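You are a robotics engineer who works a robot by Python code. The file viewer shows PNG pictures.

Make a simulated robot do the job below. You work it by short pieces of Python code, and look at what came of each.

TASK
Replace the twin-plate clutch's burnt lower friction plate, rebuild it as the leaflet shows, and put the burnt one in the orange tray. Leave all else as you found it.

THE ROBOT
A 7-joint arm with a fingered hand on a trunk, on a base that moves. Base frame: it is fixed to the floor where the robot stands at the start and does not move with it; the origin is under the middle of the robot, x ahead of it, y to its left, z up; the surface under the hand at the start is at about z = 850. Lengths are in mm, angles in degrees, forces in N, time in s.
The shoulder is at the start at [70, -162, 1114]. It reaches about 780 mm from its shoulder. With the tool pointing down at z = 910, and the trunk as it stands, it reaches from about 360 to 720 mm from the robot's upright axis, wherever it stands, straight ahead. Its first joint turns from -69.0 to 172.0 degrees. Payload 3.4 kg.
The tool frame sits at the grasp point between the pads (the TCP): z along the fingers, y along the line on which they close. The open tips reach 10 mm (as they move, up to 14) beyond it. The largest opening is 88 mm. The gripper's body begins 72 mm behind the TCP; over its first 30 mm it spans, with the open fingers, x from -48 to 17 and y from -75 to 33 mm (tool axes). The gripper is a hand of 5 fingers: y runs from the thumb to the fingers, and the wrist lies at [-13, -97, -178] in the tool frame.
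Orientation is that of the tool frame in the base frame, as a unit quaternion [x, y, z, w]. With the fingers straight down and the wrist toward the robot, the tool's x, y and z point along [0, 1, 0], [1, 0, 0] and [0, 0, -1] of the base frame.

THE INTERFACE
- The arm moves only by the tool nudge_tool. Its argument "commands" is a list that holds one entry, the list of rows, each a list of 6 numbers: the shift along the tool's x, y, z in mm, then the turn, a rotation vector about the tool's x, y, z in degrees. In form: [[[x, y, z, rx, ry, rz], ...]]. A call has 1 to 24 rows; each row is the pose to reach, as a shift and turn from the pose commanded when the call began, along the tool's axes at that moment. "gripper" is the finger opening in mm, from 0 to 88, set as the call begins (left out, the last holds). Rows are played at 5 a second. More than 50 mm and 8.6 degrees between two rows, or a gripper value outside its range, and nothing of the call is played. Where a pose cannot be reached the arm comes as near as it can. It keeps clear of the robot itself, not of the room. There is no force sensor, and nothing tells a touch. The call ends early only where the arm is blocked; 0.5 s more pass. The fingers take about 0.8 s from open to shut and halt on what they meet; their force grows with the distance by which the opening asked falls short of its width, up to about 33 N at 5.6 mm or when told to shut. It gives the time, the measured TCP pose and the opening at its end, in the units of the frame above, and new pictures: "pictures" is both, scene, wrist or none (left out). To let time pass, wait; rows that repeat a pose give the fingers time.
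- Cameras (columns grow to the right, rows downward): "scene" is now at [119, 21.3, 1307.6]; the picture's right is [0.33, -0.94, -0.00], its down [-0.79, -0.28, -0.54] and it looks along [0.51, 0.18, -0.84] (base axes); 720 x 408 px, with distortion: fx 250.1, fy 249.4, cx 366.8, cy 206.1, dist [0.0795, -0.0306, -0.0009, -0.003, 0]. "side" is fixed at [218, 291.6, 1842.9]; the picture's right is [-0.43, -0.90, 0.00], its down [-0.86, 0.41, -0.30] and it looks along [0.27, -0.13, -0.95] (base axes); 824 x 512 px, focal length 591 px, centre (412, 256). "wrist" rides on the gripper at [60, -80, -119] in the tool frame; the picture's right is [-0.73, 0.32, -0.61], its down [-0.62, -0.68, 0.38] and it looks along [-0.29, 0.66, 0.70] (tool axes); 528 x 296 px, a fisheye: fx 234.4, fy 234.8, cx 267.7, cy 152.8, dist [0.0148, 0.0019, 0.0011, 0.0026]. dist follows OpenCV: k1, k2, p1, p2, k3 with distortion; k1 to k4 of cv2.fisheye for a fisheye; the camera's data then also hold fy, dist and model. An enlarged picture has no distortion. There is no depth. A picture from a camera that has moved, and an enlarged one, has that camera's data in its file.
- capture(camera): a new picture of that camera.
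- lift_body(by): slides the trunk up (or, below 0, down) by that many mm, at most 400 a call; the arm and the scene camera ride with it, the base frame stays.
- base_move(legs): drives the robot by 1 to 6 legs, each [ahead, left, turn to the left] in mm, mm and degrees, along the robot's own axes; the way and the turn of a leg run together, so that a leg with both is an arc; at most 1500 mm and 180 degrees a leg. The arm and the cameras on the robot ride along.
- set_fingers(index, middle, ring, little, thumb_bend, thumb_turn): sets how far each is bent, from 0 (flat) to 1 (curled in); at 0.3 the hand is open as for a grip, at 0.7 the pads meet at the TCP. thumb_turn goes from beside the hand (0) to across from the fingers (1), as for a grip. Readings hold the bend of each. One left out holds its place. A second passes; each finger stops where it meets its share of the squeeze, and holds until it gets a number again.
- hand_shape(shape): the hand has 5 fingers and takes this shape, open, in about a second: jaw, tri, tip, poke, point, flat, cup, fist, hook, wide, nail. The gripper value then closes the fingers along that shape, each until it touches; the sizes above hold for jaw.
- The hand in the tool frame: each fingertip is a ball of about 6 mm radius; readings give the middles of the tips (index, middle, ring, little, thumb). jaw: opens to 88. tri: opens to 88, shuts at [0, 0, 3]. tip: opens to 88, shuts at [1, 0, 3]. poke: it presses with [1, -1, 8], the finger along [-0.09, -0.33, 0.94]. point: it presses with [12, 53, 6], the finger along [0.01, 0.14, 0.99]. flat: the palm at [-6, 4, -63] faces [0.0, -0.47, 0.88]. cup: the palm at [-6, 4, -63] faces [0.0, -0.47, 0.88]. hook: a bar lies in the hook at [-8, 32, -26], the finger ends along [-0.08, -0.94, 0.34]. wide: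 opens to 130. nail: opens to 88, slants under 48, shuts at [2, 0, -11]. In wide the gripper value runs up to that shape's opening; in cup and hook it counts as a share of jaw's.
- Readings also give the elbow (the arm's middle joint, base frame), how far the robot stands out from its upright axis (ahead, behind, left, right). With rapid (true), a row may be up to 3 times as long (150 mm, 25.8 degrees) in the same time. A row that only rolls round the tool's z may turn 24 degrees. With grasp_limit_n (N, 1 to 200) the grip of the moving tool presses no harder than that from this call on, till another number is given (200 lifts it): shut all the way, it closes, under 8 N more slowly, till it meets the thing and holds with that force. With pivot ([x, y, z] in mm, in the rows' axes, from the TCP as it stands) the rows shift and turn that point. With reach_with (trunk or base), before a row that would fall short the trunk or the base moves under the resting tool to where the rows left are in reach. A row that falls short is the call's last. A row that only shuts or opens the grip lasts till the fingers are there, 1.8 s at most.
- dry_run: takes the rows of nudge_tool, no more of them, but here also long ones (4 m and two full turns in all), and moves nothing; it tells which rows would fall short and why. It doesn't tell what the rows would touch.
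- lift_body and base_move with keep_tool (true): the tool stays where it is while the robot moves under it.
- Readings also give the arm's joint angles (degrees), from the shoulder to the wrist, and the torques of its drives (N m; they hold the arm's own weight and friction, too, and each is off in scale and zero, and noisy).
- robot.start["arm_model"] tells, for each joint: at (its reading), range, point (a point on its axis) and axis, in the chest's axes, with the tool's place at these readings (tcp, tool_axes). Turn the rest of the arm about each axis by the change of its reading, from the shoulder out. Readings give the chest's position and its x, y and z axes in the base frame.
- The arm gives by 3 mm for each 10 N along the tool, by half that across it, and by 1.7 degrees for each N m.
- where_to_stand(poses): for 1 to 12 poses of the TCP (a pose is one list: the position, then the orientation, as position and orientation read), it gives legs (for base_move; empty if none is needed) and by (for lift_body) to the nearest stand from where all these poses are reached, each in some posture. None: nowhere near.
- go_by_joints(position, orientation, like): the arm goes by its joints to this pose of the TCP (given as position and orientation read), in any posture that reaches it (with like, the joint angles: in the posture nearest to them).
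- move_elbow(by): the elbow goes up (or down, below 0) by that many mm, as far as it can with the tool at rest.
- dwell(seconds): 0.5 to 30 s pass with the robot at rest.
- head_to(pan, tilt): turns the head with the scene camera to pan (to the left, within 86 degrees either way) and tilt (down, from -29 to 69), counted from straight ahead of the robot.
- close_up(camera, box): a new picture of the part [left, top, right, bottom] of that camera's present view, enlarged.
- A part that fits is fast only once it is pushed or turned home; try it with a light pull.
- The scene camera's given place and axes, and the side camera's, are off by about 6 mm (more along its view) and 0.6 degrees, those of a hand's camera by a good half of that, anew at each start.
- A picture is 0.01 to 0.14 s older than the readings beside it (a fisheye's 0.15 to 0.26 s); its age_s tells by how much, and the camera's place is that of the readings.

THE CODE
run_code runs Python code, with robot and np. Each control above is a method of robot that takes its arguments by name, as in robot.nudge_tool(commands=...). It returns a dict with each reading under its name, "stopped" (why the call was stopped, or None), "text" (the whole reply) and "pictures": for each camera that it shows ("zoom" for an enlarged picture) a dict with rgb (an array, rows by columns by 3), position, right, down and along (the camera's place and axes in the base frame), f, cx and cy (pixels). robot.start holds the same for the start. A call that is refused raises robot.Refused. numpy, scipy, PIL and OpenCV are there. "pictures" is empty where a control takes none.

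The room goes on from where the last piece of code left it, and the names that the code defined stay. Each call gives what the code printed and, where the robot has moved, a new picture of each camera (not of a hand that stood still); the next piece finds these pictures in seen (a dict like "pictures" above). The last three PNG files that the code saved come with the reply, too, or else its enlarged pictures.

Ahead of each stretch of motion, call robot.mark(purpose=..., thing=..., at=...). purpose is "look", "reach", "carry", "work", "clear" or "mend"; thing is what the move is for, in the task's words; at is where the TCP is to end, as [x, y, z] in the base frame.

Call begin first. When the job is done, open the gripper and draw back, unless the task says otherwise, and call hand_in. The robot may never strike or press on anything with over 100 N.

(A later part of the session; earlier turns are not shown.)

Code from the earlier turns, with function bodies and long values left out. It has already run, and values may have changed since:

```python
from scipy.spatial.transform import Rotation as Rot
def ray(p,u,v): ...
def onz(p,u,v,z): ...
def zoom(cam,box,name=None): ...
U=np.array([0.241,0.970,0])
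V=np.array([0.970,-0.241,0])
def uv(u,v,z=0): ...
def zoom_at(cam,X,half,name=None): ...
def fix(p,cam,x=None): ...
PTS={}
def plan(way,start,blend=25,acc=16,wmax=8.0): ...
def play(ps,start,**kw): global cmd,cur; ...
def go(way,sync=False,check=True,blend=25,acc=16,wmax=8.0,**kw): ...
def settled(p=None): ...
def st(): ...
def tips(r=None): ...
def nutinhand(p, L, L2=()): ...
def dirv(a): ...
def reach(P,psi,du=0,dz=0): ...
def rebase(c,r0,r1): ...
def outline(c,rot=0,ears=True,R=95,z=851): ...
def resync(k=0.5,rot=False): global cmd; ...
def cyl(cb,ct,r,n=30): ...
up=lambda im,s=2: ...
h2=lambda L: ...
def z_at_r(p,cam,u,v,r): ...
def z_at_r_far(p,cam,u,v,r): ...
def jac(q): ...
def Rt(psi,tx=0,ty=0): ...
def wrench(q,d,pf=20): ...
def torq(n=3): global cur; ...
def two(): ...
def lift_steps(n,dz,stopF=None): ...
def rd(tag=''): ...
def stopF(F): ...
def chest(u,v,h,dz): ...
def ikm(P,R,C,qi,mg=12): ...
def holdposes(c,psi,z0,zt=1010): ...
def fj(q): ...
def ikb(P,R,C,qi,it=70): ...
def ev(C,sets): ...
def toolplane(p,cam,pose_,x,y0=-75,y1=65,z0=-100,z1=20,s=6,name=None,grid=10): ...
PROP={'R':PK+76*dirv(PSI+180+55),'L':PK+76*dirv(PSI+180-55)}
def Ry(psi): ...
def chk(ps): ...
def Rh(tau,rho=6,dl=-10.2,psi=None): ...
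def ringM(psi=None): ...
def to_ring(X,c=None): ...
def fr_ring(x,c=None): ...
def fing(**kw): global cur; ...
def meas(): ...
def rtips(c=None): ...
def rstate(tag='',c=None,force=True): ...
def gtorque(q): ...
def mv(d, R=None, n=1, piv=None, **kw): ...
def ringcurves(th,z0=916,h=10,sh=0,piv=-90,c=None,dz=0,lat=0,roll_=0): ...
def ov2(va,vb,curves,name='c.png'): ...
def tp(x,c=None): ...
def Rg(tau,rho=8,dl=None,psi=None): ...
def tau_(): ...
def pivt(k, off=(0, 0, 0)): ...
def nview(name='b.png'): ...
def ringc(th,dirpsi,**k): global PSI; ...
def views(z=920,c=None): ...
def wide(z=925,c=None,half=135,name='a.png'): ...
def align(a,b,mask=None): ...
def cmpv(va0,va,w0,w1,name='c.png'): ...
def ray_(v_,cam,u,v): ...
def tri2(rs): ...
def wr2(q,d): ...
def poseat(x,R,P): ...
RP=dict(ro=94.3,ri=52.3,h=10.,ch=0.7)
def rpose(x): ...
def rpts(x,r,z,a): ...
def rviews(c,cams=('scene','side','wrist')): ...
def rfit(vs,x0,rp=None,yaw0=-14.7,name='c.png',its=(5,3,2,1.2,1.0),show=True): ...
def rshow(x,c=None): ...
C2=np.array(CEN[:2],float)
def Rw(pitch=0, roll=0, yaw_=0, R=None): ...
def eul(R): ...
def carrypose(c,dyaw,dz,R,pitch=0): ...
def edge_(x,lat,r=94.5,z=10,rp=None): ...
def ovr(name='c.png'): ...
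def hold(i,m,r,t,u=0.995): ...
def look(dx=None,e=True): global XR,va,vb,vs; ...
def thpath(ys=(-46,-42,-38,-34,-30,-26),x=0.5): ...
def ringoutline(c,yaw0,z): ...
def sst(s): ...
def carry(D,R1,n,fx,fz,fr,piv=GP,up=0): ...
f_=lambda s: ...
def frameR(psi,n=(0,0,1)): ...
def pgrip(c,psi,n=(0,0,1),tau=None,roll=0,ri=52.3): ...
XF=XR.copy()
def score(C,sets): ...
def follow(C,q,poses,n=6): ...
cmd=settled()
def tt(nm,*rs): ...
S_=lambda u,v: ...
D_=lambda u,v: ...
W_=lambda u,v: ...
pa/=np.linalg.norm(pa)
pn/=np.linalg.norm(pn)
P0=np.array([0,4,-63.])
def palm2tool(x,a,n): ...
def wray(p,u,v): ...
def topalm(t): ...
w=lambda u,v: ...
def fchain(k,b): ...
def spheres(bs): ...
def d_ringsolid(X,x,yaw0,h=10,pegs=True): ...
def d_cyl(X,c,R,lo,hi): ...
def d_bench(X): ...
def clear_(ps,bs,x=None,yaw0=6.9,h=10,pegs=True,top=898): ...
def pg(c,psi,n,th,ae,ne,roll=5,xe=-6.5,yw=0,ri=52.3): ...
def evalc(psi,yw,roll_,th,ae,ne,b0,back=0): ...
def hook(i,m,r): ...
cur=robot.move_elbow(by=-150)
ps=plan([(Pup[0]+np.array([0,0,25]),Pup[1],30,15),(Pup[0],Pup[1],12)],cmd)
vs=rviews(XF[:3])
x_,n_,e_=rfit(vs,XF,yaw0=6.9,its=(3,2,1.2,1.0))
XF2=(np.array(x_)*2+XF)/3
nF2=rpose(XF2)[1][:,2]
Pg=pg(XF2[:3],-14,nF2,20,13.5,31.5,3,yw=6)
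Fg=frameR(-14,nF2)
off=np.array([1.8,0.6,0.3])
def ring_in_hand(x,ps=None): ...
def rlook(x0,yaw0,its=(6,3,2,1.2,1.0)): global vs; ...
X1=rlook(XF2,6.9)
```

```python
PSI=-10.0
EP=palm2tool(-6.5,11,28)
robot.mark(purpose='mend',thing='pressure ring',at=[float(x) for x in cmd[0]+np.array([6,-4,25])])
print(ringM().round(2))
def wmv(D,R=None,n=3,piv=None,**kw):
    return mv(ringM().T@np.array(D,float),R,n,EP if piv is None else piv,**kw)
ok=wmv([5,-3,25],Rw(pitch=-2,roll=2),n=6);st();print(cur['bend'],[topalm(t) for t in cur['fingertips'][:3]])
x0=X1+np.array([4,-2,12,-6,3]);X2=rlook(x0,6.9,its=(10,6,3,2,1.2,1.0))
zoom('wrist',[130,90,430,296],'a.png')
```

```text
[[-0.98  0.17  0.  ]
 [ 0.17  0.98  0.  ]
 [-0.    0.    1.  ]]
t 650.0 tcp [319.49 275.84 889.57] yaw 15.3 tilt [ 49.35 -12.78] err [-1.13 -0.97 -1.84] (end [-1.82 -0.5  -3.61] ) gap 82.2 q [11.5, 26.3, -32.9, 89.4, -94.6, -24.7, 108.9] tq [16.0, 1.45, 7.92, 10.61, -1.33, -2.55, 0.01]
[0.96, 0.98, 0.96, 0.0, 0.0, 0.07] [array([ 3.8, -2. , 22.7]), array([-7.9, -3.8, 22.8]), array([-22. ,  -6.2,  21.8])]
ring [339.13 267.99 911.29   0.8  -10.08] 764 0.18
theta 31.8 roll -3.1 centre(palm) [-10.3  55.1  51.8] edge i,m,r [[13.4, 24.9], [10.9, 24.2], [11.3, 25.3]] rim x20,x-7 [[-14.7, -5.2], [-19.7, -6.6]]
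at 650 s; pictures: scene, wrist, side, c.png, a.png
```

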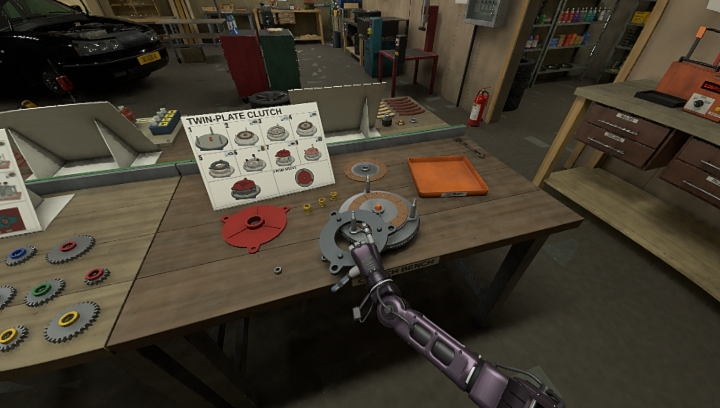

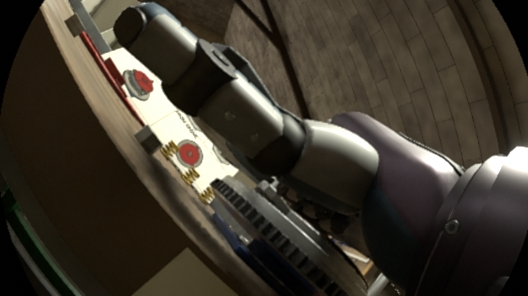

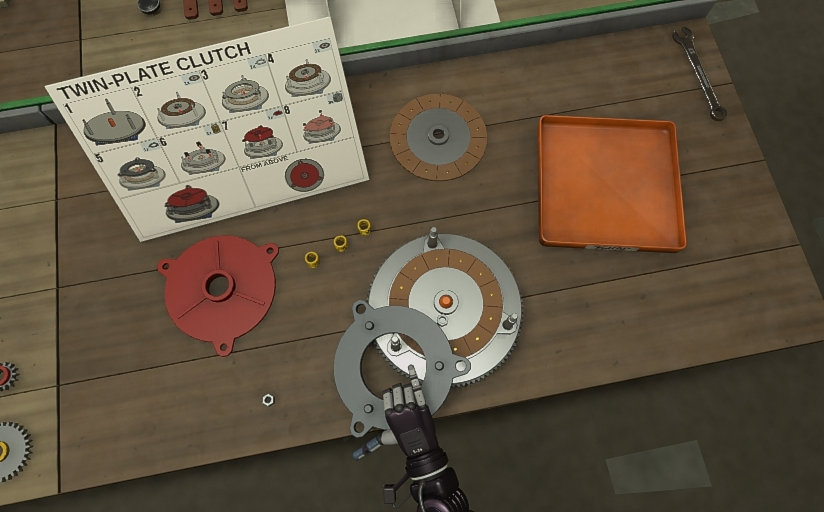

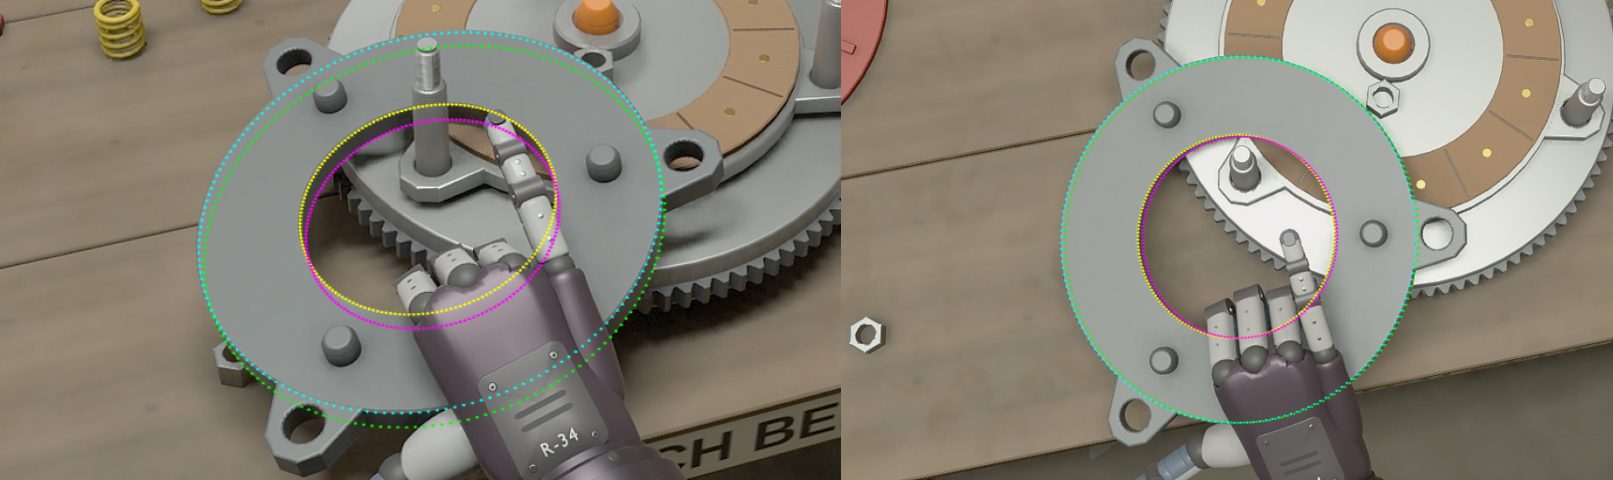

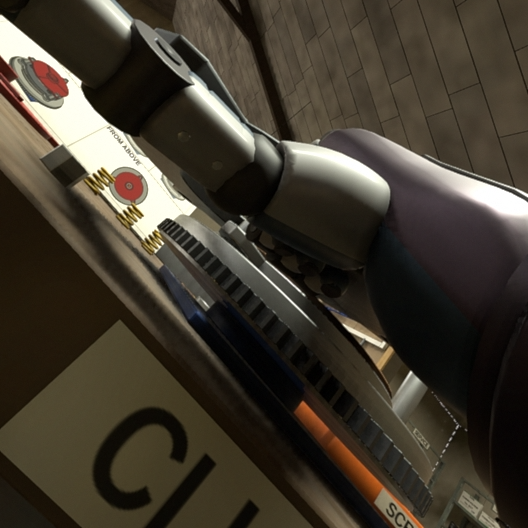

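```python
c_,n_h=ring_in_hand(X2);CH=c_.copy()
ok=wmv([3,-4,24],Rw(pitch=-1,roll=6),n=7,piv=CH);st();print(cur['bend'],[topalm(t) for t in cur['fingertips'][:3]])
def ring_pred(ps=None):
    p,R=ps or meas();c=p+R@CH;n=R@n_h
    return np.array([*c,np.degrees(np.arctan(-n[0]/n[2])),np.degrees(np.arctan(-n[1]/n[2]))])
x0=ring_pred();print('pred',x0);X3=rlook(x0,6.9,its=(8,5,3,2,1.2,1.0))
zoom('wrist',[130,90,430,296],'a.png')
```

```text
theta 31.8 roll -3.1 centre(palm) [-10.3  55.1  51.8] edge i,m,r [[13.4, 24.9], [10.9, 24.2], [11.3, 25.3]] rim x20,x-7 [[-14.7, -5.2], [-19.7, -6.6]]
t 652.1 tcp [324.11 274.45 914.1 ] yaw 5.9 tilt [ 50.37 -10.22] err [-0.32 -0.65 -1.54] (end [-0.03 -0.9  -1.94] ) gap 83.9 q [11.4, 26.0, -30.3, 92.7, -89.8, -23.7, 108.7] tq [17.46, 2.16, 7.48, 11.31, -1.63, -2.18, -0.05]
[0.96, 0.97, 0.96, 0.0, 0.01, 0.0] [array([ 3.8, -2. , 22.7]), array([-6.9, -3.5, 21.9]), array([-21.5,  -8.1,  23.5])]
pred [343.37 264.02 936.35   3.01  -4.42]
ring [341.87 262.83 932.37   0.52  -2.01] 750 0.21
theta 34.6 roll -5.1 centre(palm) [-11.2  51.6  54.4] edge i,m,r [[11.9, 25.1], [9.0, 24.5], [8.9, 26.0]] rim x20,x-7 [[-14.2, -6.6], [-20.1, -7.7]]
at 652 s; pictures: scene, wrist, side, c.png, a.png
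```

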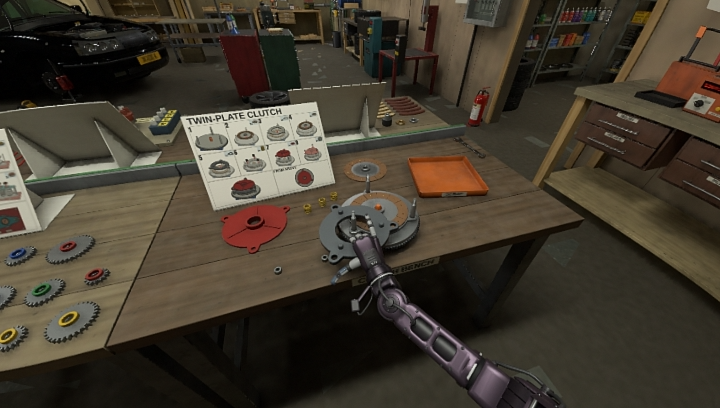

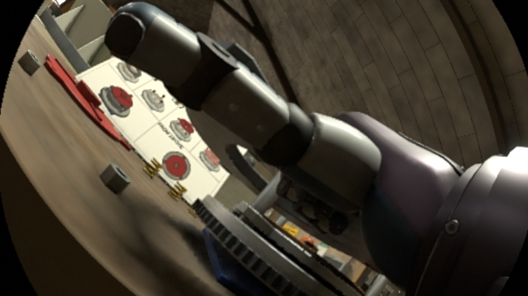

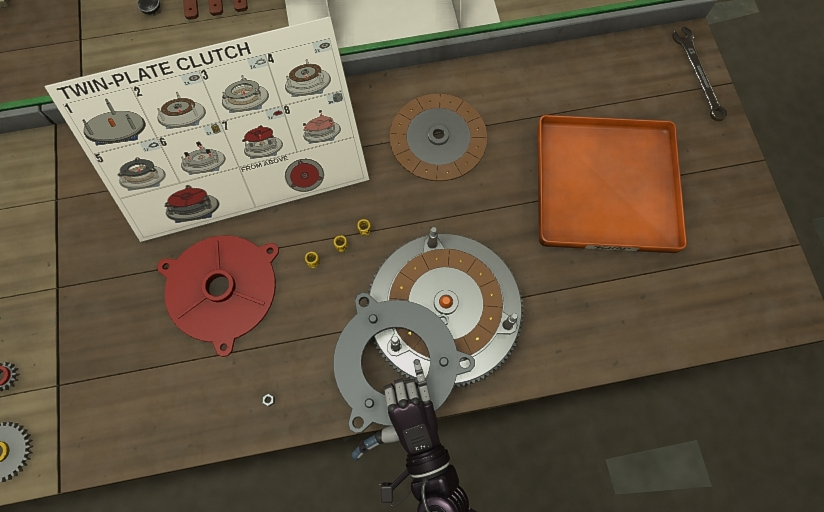

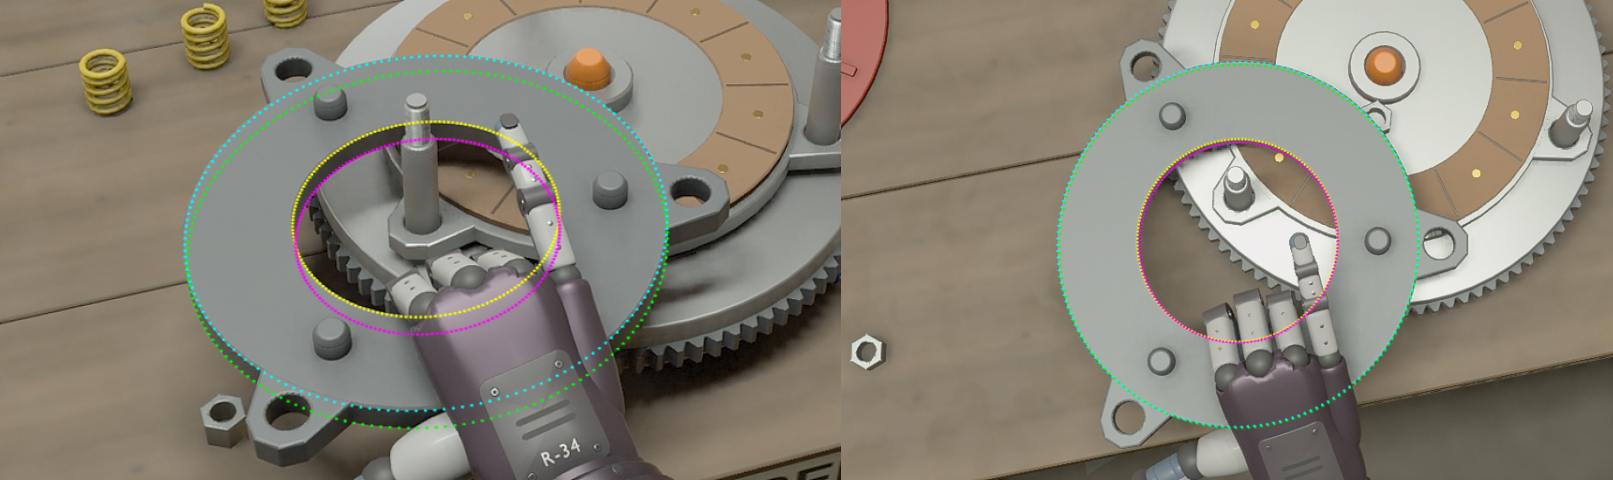

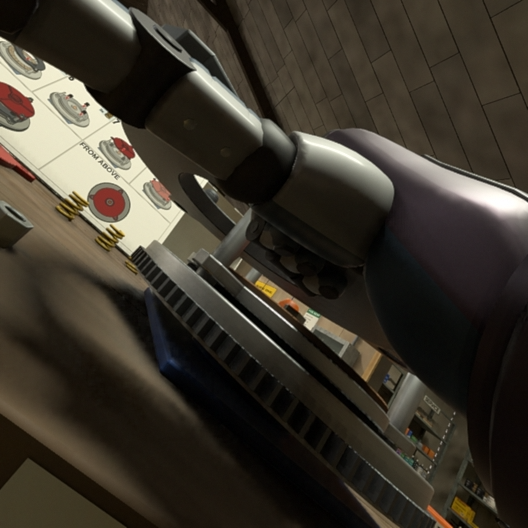

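```python
CH,n_h=ring_in_hand(X3)
ok=wmv([3,-2,28],Rw(roll=1.5),n=7,piv=CH);st();print(cur['bend'],[topalm(t) for t in cur['fingertips'][:3]])
x0=ring_pred();print('pred',x0);X4=rlook(x0,6.9,its=(5,3,2,1.2,1.0))
zn=zoom_at('scene',[372,412,862],40,'a.png')
```

```text
theta 34.6 roll -5.1 centre(palm) [-11.2  51.6  54.4] edge i,m,r [[11.9, 25.1], [9.0, 24.5], [8.9, 26.0]] rim x20,x-7 [[-14.2, -6.6], [-20.1, -7.7]]
t 654.6 tcp [325.92 272.42 943.26] yaw 3.8 tilt [50.65 -9.59] err [-1.59 -1.16 -0.59] (end [-1.81 -1.18 -0.76] ) gap 83.8 q [11.5, 26.4, -27.9, 97.8, -77.4, -22.2, 96.9] tq [17.06, 2.41, 7.75, 11.1, -1.71, -1.1, 0.04]
[0.96, 0.97, 0.96, 0.0, 0.0, 0.03] [array([ 3.8, -2. , 22.7]), array([-6.9, -3.5, 21.9]), array([-21.5,  -8.1,  23.5])]
pred [343.28 260.61 961.59   1.08  -0.89]
ring [343.01 260.57 960.9    0.79  -0.33] 737 0.16
theta 35.0 roll -5.6 centre(palm) [-11.2  51.   54.8] edge i,m,r [[11.5, 25.1], [8.6, 24.6], [8.4, 26.2]] rim x20,x-7 [[-14.2, -6.8], [-20.3, -7.8]]
at 655 s; pictures: scene, wrist, side, c.png, a.png
```

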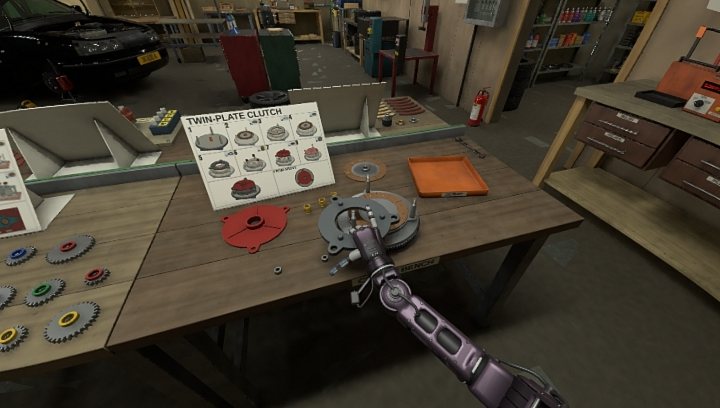

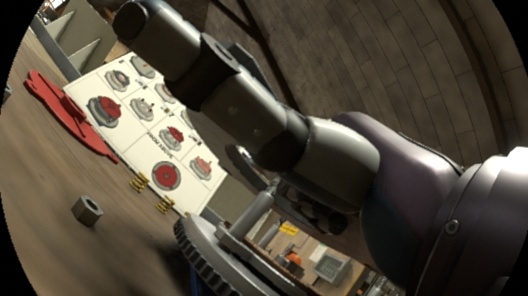

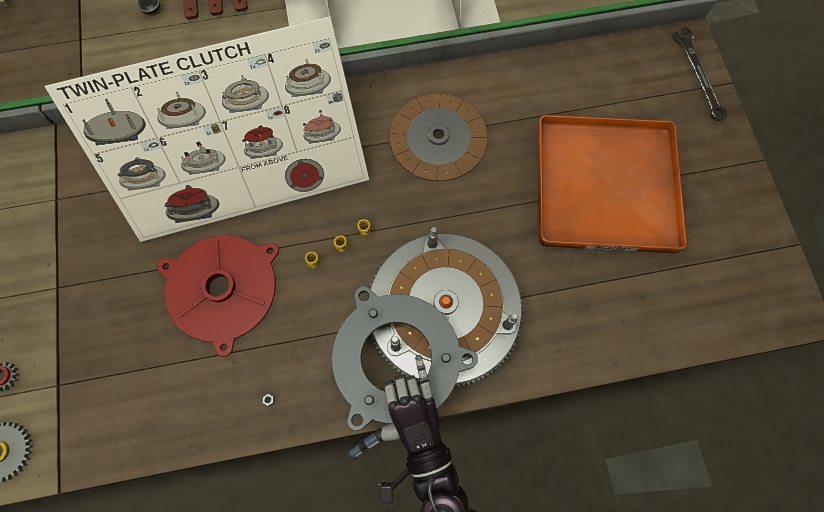

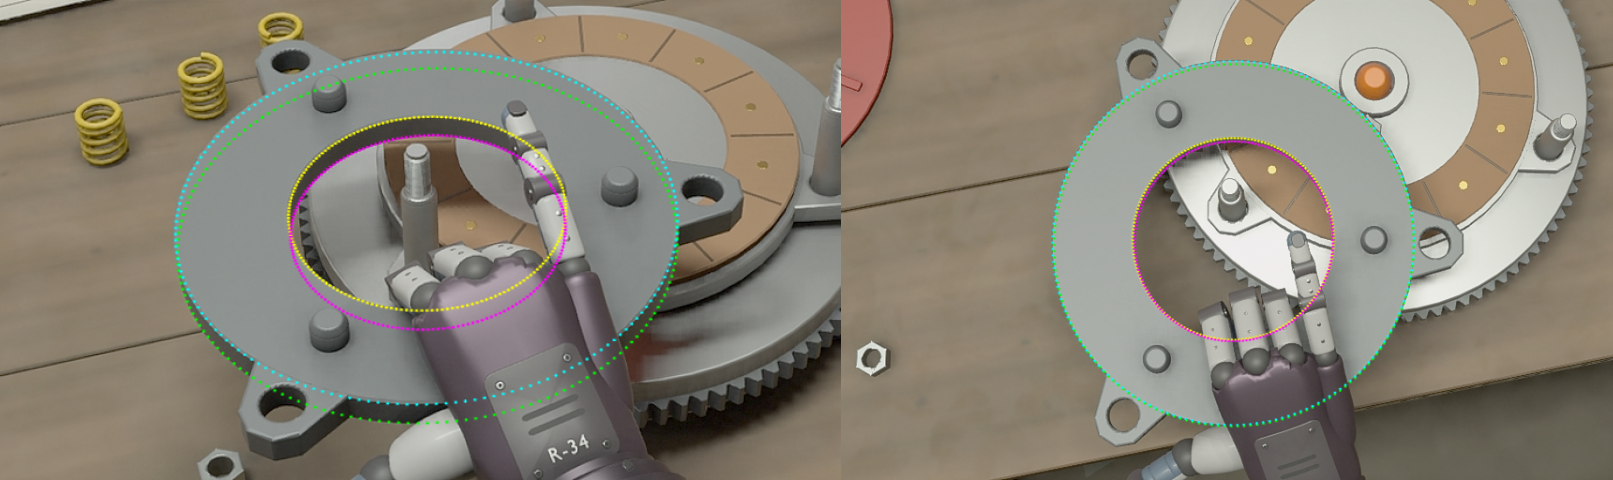

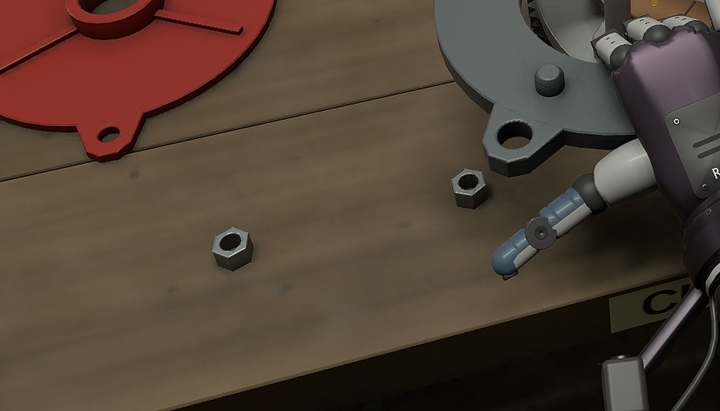

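```python
q_=fix(zn,'scene');NL=onz(q_,232,241,862.5);NR=onz(q_,469,180,862.5);print(NL,NR,PROP)
uvof=lambda X:(round(float(np.array(X)[:2]@np.array(U)[:2]),1),round(float(np.array(X)[:2]@np.array(V)[:2]),1))
print(uvof(NL),uvof(NR),'edge',[uvof(onz(q_,u,v,850.5)) for u,v in((165,409),(400,349),(600,298))],'cover ear',onz(q_,105,158,856))
def earyaw(x,pix):
    # pix: [(cam_pic,cam,u,v)] centres of ear holes (top face)
    c,R=rpose(x);out=[]
    for p,cam,u,v in pix:
        o,d=ray(fix(p,cam),u,v);t=((c+R[:,2]*RP['h']-o)@R[:,2])/(d@R[:,2]);Y=R.T@(o+t*d-c);out.append((round(np.degrees(np.arctan2(Y[1],Y[0])),1),round(np.hypot(*Y[:2]),1)))
    return out
s0=vs[0][1]['rgb'].shape[0]/480
print(earyaw(X4,[(vs[0][1],'scene',u*s0,v*s0) for u,v in((291,61),(702,188),(283,404))]))
CH,n_h=ring_in_hand(X4);p_,R_=meas();c_,Rr_=rpose(X4)
print('thumb tip in ring frame',(p_+R_@np.array(cur['fingertips'][4])-c_)@frameR(-8,Rr_[:,2]))
print('hand yaw',np.degrees(np.arctan2(-R_[0,0],R_[1,0])))
```

```text
[387.55 472.78 862.5 ] [358.31 351.94 862.5 ] {'R': array([355.98, 352.64,   0.  ]), 'L': array([387.57, 473.07,   0.  ])}
(552.0, 262.0) (427.7, 262.7) edge [(589.5, 183.2), (478.9, 180.2), (378.0, 177.5)] cover ear [485.68 516.06 856.  ]
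[(np.float64(2.5), np.float64(105.8)), (np.float64(-116.3), np.float64(105.3)), (np.float64(122.7), np.float64(104.9))]
theta 35.0 roll -5.6 centre(palm) [-11.2  51.   54.8] edge i,m,r [[11.5, 25.1], [8.6, 24.6], [8.4, 26.2]] rim x20,x-7 [[-14.2, -6.8], [-20.3, -7.8]]
thumb tip in ring frame [-108.96   98.15  -21.42]
hand yaw -7.777355859174963
at 655 s; pictures: none, as the robot has not moved
```

```python
def ringT(x,yaw0):
    c,R=rpose(x);return c,R@Rot.from_euler('z',yaw0,degrees=True).as_matrix()
def setrel(x,yaw0):
    # ring relative to the commanded tool pose (holds the arm's sag)
    global REL
    c,R=ringT(x,yaw0);REL=(cmd[1].T@(c-cmd[0]),cmd[1].T@R)
def handfor(x,yaw0):
    c,R=ringT(x,yaw0);Rt_=R@REL[1].T;return (c-Rt_@REL[0],Rt_)
def ringat(ps):
    c=ps[0]+ps[1]@REL[0];R=ps[1]@REL[1];n=R[:,2]
    x=np.array([*c,np.degrees(np.arctan(-n[0]/n[2])),np.degrees(np.arctan(-n[1]/n[2]))]);e=rpose(x)[1].T@R[:,0]
    return x,float(np.degrees(np.arctan2(e[1],e[0])))
def slopes(near_up,left_up,psi):
    i=dirv(psi)[:2];l=np.array([-i[1],i[0]]);s=-np.tan(np.radians(near_up))*i+np.tan(np.radians(left_up))*l;return np.degrees(np.arctan(s))
OBS=np.array([[*PTS[k][:2],z] for k in 'ABC' for z in np.arange(905,977,4)])
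FLY=np.array([[C2[0]+133*np.cos(a),C2[1]+133*np.sin(a),z] for a in np.linspace(0,6.28,120) for z in(880,890,898)])
setrel(X4,3.0)
PKc=uv(490,277,0)[:2]
w1=handfor([345,264,1003,*slopes(0,0,-14)],3)
w2=handfor([PKc[0]-4,PKc[1]-2,1003,*slopes(2,0,-14)],5)
w3=handfor([*PKc,893,*slopes(9,0,-14)],6)
ps=plan([(*w1,12,12),(*w2,22,40),(*w3,16)],cmd,acc=5,wmax=2)
for p_ in ps:
    x,y=ringat(p_);print(x.round(0),round(y),'stud %.0f fly %.0f'%((d_ringsolid(OBS,x,y)-7).min(),d_ringsolid(FLY,x,y).min()),clear_(p_,(.97,.97,.95)))
print(chk(ps))
```

```text
[343. 261. 969.   1.  -0.] 3 stud 20 fly 71 {'fly:r1': 57.2, 'bench:thumb': 84.2, 'stud:m0': 44.0}
[344. 262. 980.   0.  -0.] 3 stud 21 fly 82 {'fly:r1': 68.6, 'bench:cam': 95.1, 'stud:m0': 45.3}
[344. 263. 992.   0.  -0.] 3 stud 26 fly 94 {'fly:r1': 80.2, 'bench:cam': 104.1, 'stud:m0': 49.2}
[ 346.  269. 1002.   -0.    0.] 3 stud 31 fly 103 {'fly:r1': 90.4, 'bench:cam': 112.1, 'stud:r0': 53.7}
[ 350.  283. 1003.   -0.    0.] 3 stud 27 fly 105 {'fly:r1': 94.2, 'bench:cam': 113.8, 'stud:r0': 55.6}
[ 355.  303. 1003.   -1.    0.] 4 stud 23 fly 104 {'fly:r1': 98.9, 'bench:cam': 114.6, 'stud:r0': 61.7}
[ 361.  324. 1003.   -1.    0.] 4 stud 23 fly 104 {'fly:r1': 106.1, 'bench:cam': 115.4, 'stud:r0': 72.9}
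[ 366.  344. 1003.   -1.    0.] 4 stud 23 fly 103 {'fly:r1': 115.5, 'bench:cam': 116.2, 'stud:r0': 87.5}
[ 372.  365. 1003.   -1.    0.] 4 stud 28 fly 103 {'fly:r1': 126.9, 'bench:cam': 117.0, 'stud:r0': 104.1}
[ 377.  386. 1000.   -2.    0.] 5 stud 39 fly 101 {'fly:r1': 137.7, 'bench:cam': 115.6, 'stud:r0': 121.1}
[381. 400. 990.  -2.   1.] 5 stud 42 fly 93 {'fly:r1': 141.1, 'bench:cam': 109.2, 'stud:r0': 131.4}
[383. 405. 978.  -3.   1.] 5 stud 43 fly 83 {'fly:r1': 139.2, 'bench:thumb': 101.4, 'stud:r0': 135.1}
[384. 407. 962.  -4.   1.] 5 stud 44 fly 68 {'fly:r1': 133.7, 'bench:thumb': 88.3, 'stud:r0': 136.4}
[385. 408. 946.  -5.   1.] 6 stud 43 fly 54 {'fly:r1': 128.0, 'bench:thumb': 74.8, 'stud:r0': 136.5}
[385. 408. 930.  -6.   2.] 6 stud 43 fly 40 {'fly:r0': 122.6, 'bench:thumb': 61.5, 'stud:r0': 136.6}
[386. 408. 916.  -7.   2.] 6 stud 43 fly 30 {'fly:r0': 118.6, 'bench:thumb': 49.8, 'stud:r0': 136.6}
[386. 408. 905.  -8.   2.] 6 stud 43 fly 24 {'fly:r0': 116.5, 'bench:thumb': 41.0, 'stud:r0': 136.7}
[387. 408. 897.  -8.   2.] 6 stud 43 fly 23 {'fly:r0': 115.6, 'bench:thumb': 35.1, 'stud:r0': 136.7}
[387. 409. 893.  -9.   2.] 6 stud 43 fly 22 {'fly:r0': 115.2, 'bench:thumb': 31.7, 'stud:r0': 136.7}
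ok
at 655 s; pictures: scene, wrist, side
```

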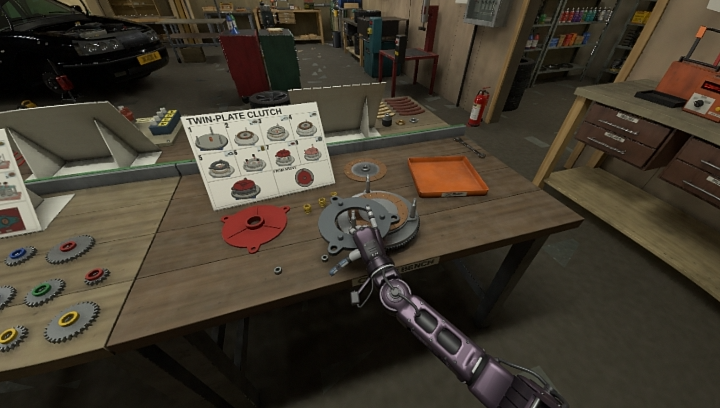

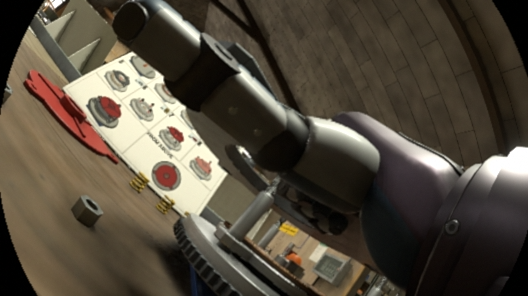

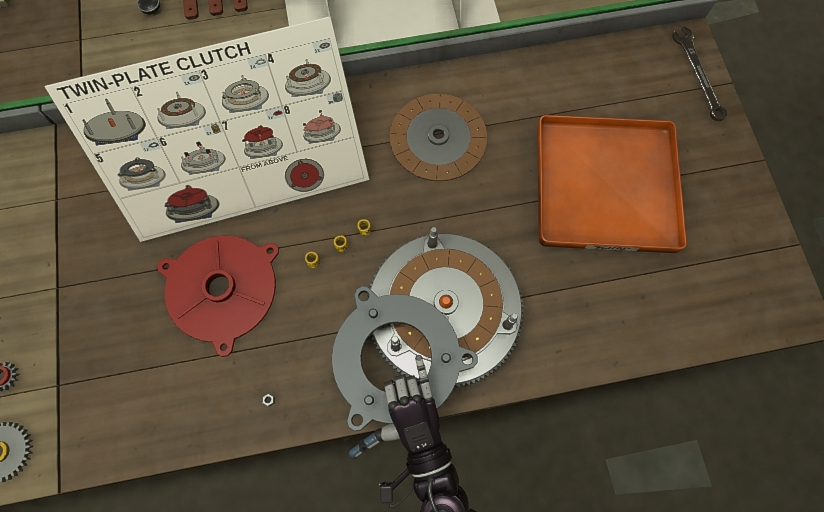

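```python
robot.mark(purpose='carry',thing='pressure ring',at=[float(x) for x in w3[0]])
ok=play(ps,cmd);st();print(cur['bend'],cur['elbow'])
x0=ring_pred();print('pred',x0);X5=rlook(x0,6,its=(5,3,2,1.2,1.0))
print(uvof(X5))
```

```text
t 659.0 tcp [365.88 422.91 878.08] yaw 0.9 tilt [46.03 -5.68] err [-2.19  1.53 -1.32] (end [-1.87  1.02 -1.2 ] ) gap 83.9 q [19.1, 9.1, -42.7, 83.5, -69.8, -30.9, 84.5] tq [19.2, -5.16, 5.16, 11.68, -2.38, 0.21, -0.01]
[0.96, 0.97, 0.95, 0.0, 0.0, 0.02] [-75.1, 319.4, 926.1]
pred [386.45 410.83 892.06  -8.92   2.56]
ring [386.26 409.3  891.06 -11.08   3.74] 766 0.2
theta 37.2 roll -6.6 centre(palm) [-12.6  50.5  55.8] edge i,m,r [[12.9, 24.5], [9.6, 23.8], [8.8, 25.3]] rim x20,x-7 [[-11.4, -8.6], [-18.0, -9.8]]
(490.1, 276.0)
at 659 s; pictures: scene, wrist, side, c.png
```

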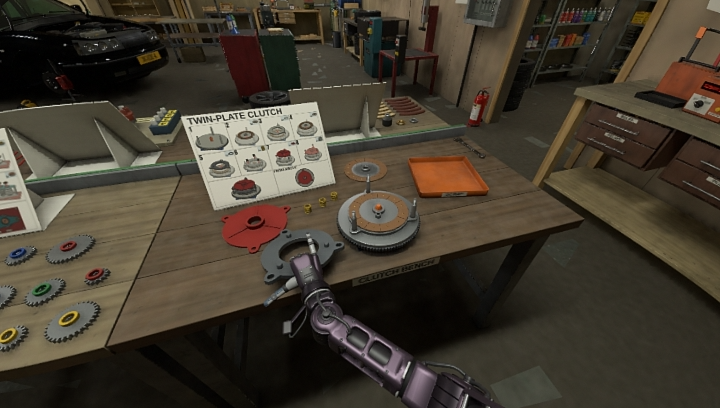

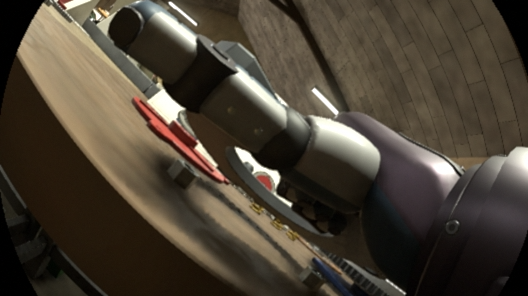

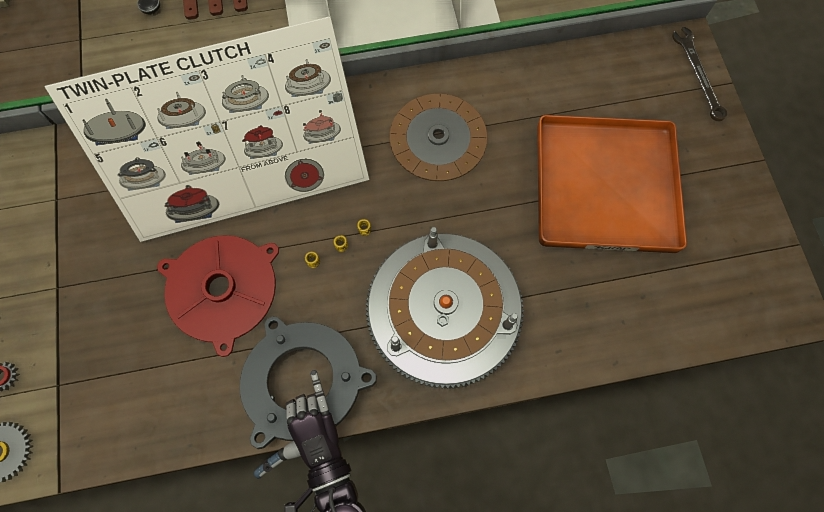

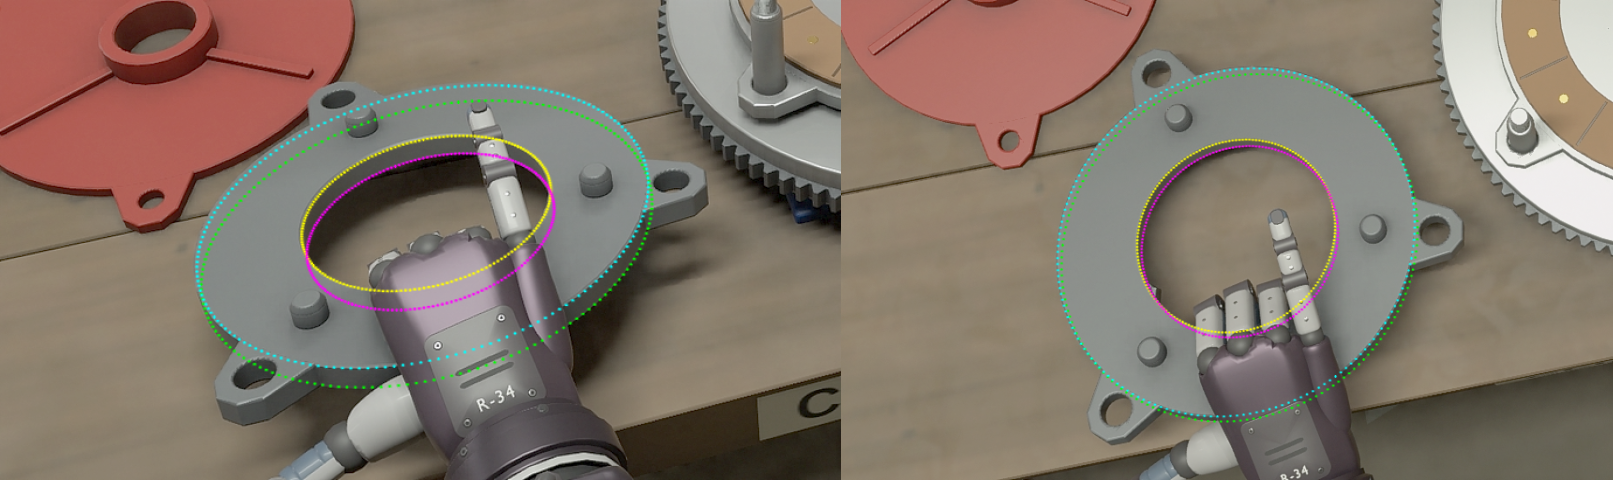

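```python
PSI=-10.0;EP=palm2tool(-6.5,9,25)
CH,n_h=ring_in_hand(X5)
ok=wmv([0.5,-0.3,-26],Rw(pitch=3,roll=-0.8),n=8);st();print(cur['bend'])
x0=ring_pred();print('pred',x0);x0[2]=max(x0[2],867);X6=rlook(np.r_[x0[:3],-8,2],6,its=(6,4,3,2,1.2,1.0));print(uvof(X6))
zoom('wrist',[130,90,430,296],'a.png')
```

```text
theta 37.2 roll -6.6 centre(palm) [-12.6  50.5  55.8] edge i,m,r [[12.9, 24.5], [9.6, 23.8], [8.8, 25.3]] rim x20,x-7 [[-11.4, -8.6], [-18.0, -9.8]]
t 660.9 tcp [363.46 420.96 853.18] yaw 1.6 tilt [44.87 -6.11] err [-3.88  0.    1.37] (end [-3.74 -0.16  1.4 ] ) gap 80.9 q [18.7, 8.3, -42.7, 79.2, -73.1, -29.8, 87.8] tq [16.03, -4.34, 4.14, 9.13, -1.66, -0.25, -0.05]
[0.96, 0.98, 0.95, 0.0, 0.01, 0.1]
pred [384.18 407.65 865.53 -13.05   3.19]
ring [386.08 409.44 871.14  -8.61   2.96] 770 0.19
theta 32.8 roll -6.8 centre(palm) [-11.1  54.4  51.3] edge i,m,r [[14.0, 22.8], [10.9, 22.6], [10.6, 24.5]] rim x20,x-7 [[-12.8, -8.4], [-19.2, -8.7]]
(490.2, 275.8)
at 661 s; pictures: scene, wrist, side, c.png, a.png
```

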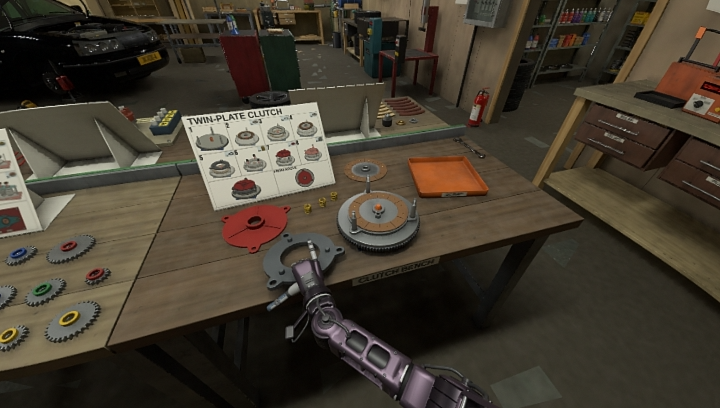

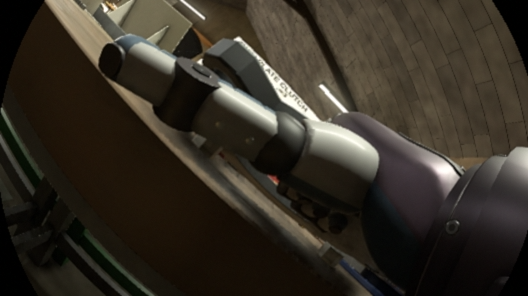

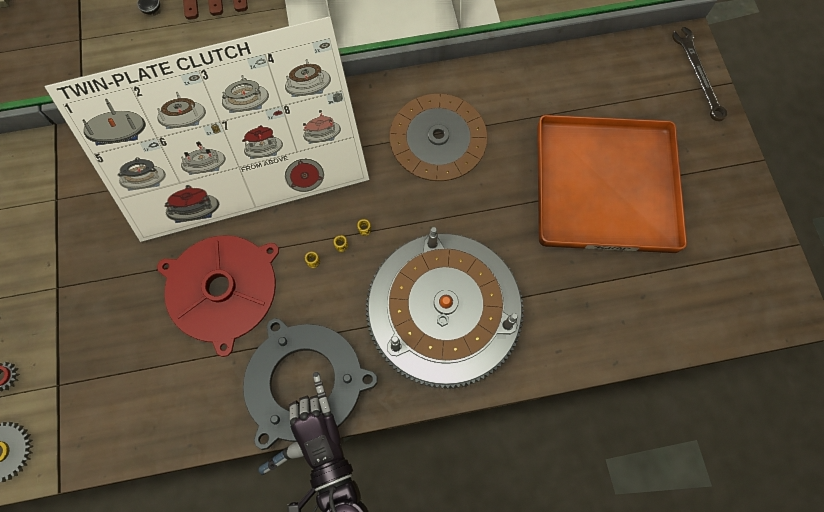

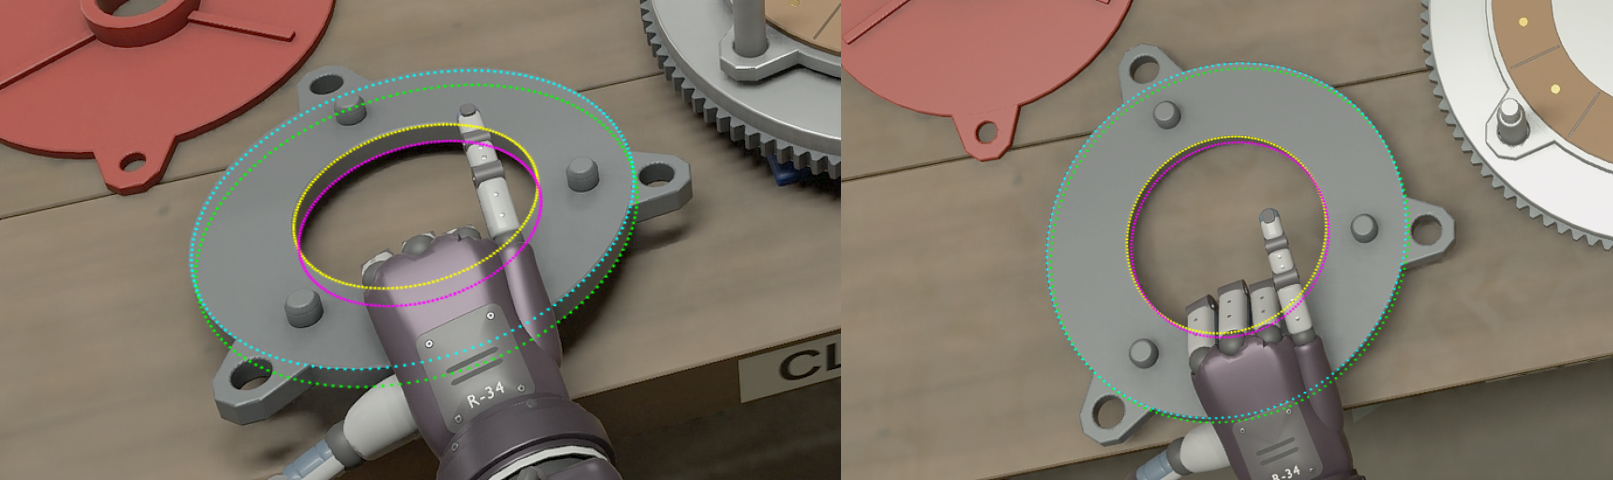

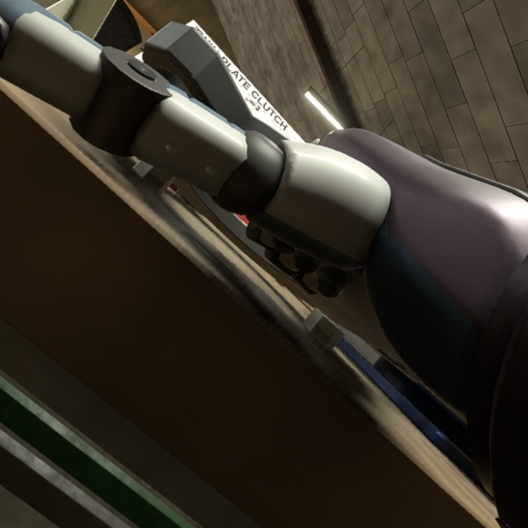

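```python
hook(.91,.905,.89);st()
X7=rlook(np.r_[X6[:2],866,-6.5,2],6,its=(6,4,3,2,1.2,1.0));print(uvof(X7))
print(clear_(meas(),cur['bend'][:3],X7,6));print((tips()[:3]).round(1))
zoom('wrist',[130,90,430,296],'a.png')
```

```text
662.2 bend [0.91, 0.93, 0.89, 0.0, 0.0, 0.01] tips [[3.7, -11.4, -33.6], [-5.7, -15.0, -37.3], [-20.4, -16.3, -34.7], [89.7, -38.3, -75.9]] None
t 662.2 tcp [366.31 420.23 851.44] yaw 1.4 tilt [44.39 -6.  ] err [-1.03 -0.73 -0.37] (end [-2.24  0.24 -2.3 ] ) gap 84.5 q [19.1, 8.2, -42.6, 78.5, -72.0, -29.5, 87.2] tq [12.5, -3.25, 3.31, 7.26, -1.05, -0.11, 0.12]
ring [387.49 409.27 864.53  -5.49   1.52] 763 0.21
theta 28.8 roll -5.6 centre(palm) [-10.9  52.1  54.1] edge i,m,r [[9.6, 28.9], [6.6, 28.7], [6.6, 30.3]] rim x20,x-7 [[-19.5, -0.1], [-25.6, -0.4]]
(490.4, 277.2)
{'i1': 1.5, 'm2': -1.7, 'r1': 1.3, 'meta': -2.7, 'thumb': 7.2, 'palm': -1.0, 'fly:r0': 114.1, 'bench:i2': 2.2, 'stud:r0': 136.3}
[[333.4 427.3 863.2]
 [327.6 418.2 863.5]
 [327.7 403.3 862. ]]
at 662 s; pictures: scene, wrist, side, c.png, a.png
```

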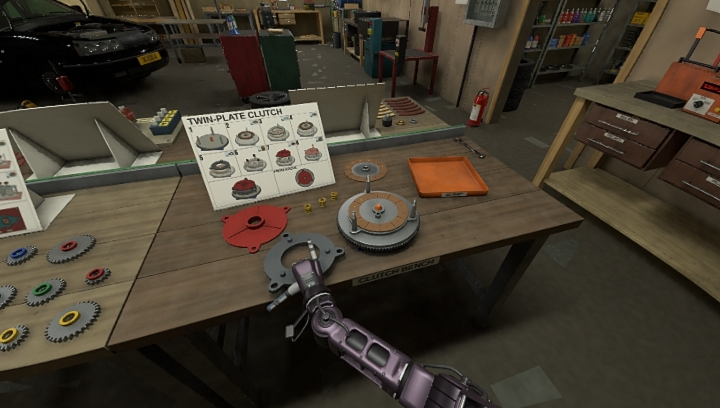

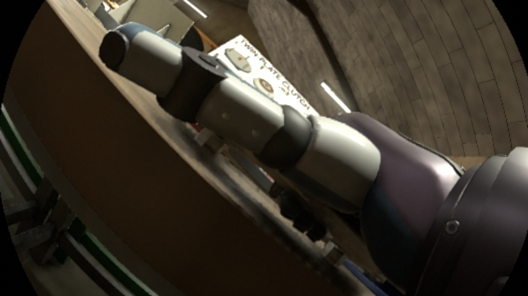

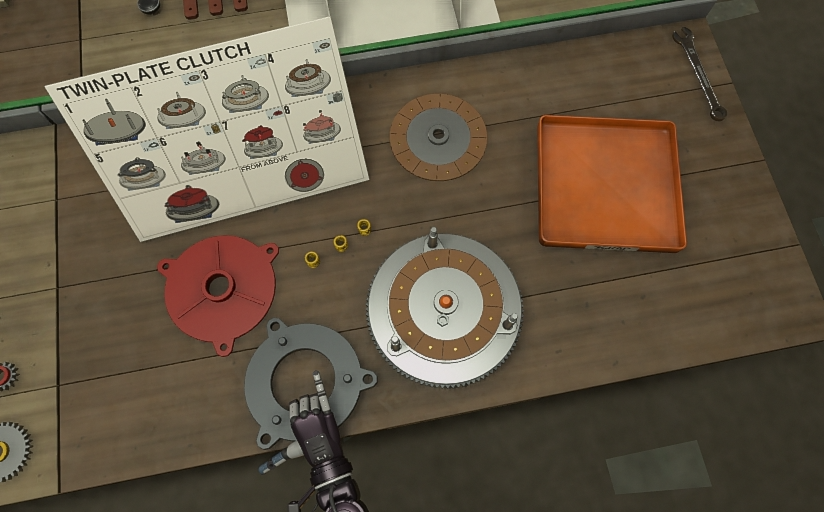

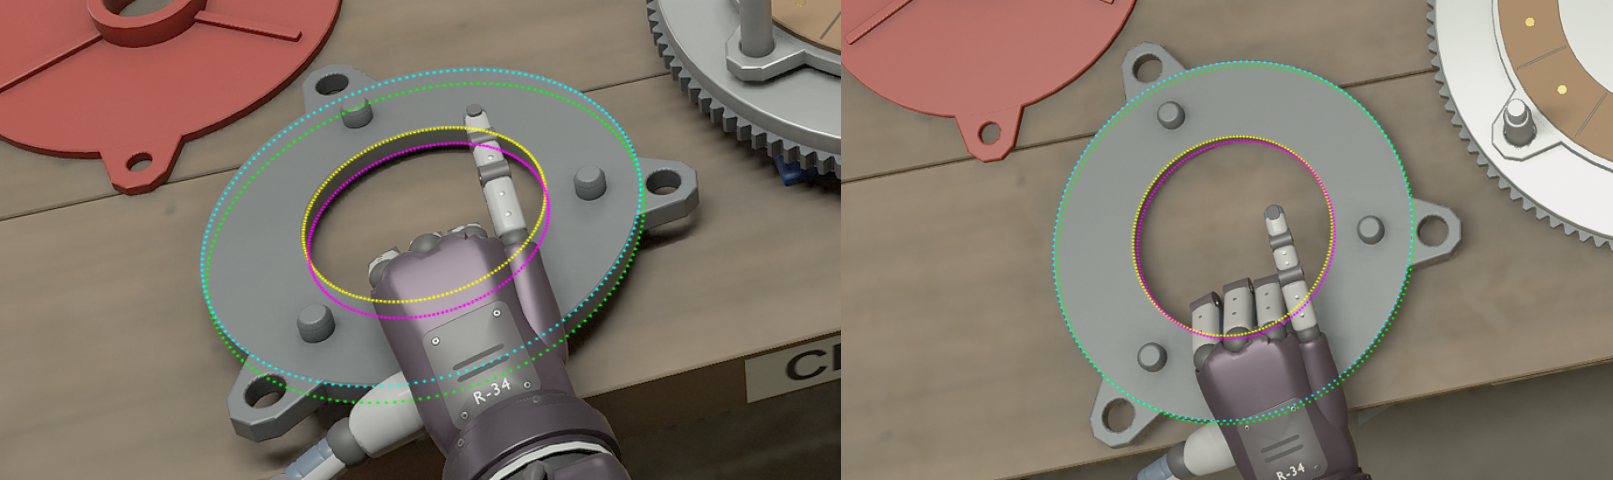

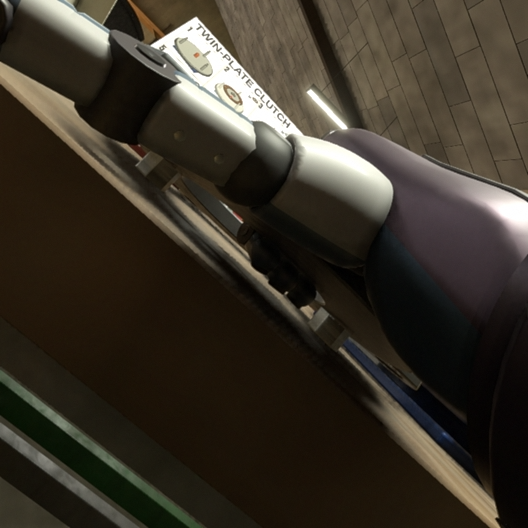

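```python
robot.mark(purpose='clear',thing='pressure ring',at=[float(x) for x in cmd[0]+np.array([20,0,50])])
TP=np.mean(cur['fingertips'][:3],0)
ok=wmv([0.5,0,-3.5],Rw(pitch=14,roll=4),n=6,piv=TP);st();print(cur['bend'],[topalm(t) for t in cur['fingertips'][:3]]);print((tips()[:3]).round(1))
X8=rlook(X7,6,its=(3,2,1.2,1.0));print(uvof(X8))
zoom('wrist',[170,130,400,296],'a.png')
```

```text
t 664.8 tcp [361.36 422.8  841.08] yaw -4.3 tilt [35.1  -1.12] err [-2.94 -0.16  0.25] (end [-2.1   0.74 -0.13] ) gap 84.3 q [23.6, 11.7, -46.4, 83.7, -35.6, -36.6, 65.2] tq [9.25, -1.01, 2.71, 3.49, -0.11, 0.02, -0.06]
[0.91, 0.9, 0.9, 0.0, 0.0, 0.05] [array([ 3.2, -0.6, 30.8]), array([-6.4,  0.2, 33.2]), array([-20.4,  -6.8,  32.9])]
[[330.7 427.4 862.9]
 [331.3 417.8 860.5]
 [323.6 404.2 859.3]]
ring [388.43 408.98 864.86  -5.56   1.46] 770 0.19
theta 15.3 roll 0.0 centre(palm) [-12.2  57.3  38.2] edge i,m,r [[10.0, 25.3], [7.1, 24.5], [7.5, 24.6]] rim x20,x-7 [[-25.8, 5.1], [-31.1, 3.6]]
(490.3, 278.2)
at 665 s; pictures: scene, wrist, side, c.png, a.png
```

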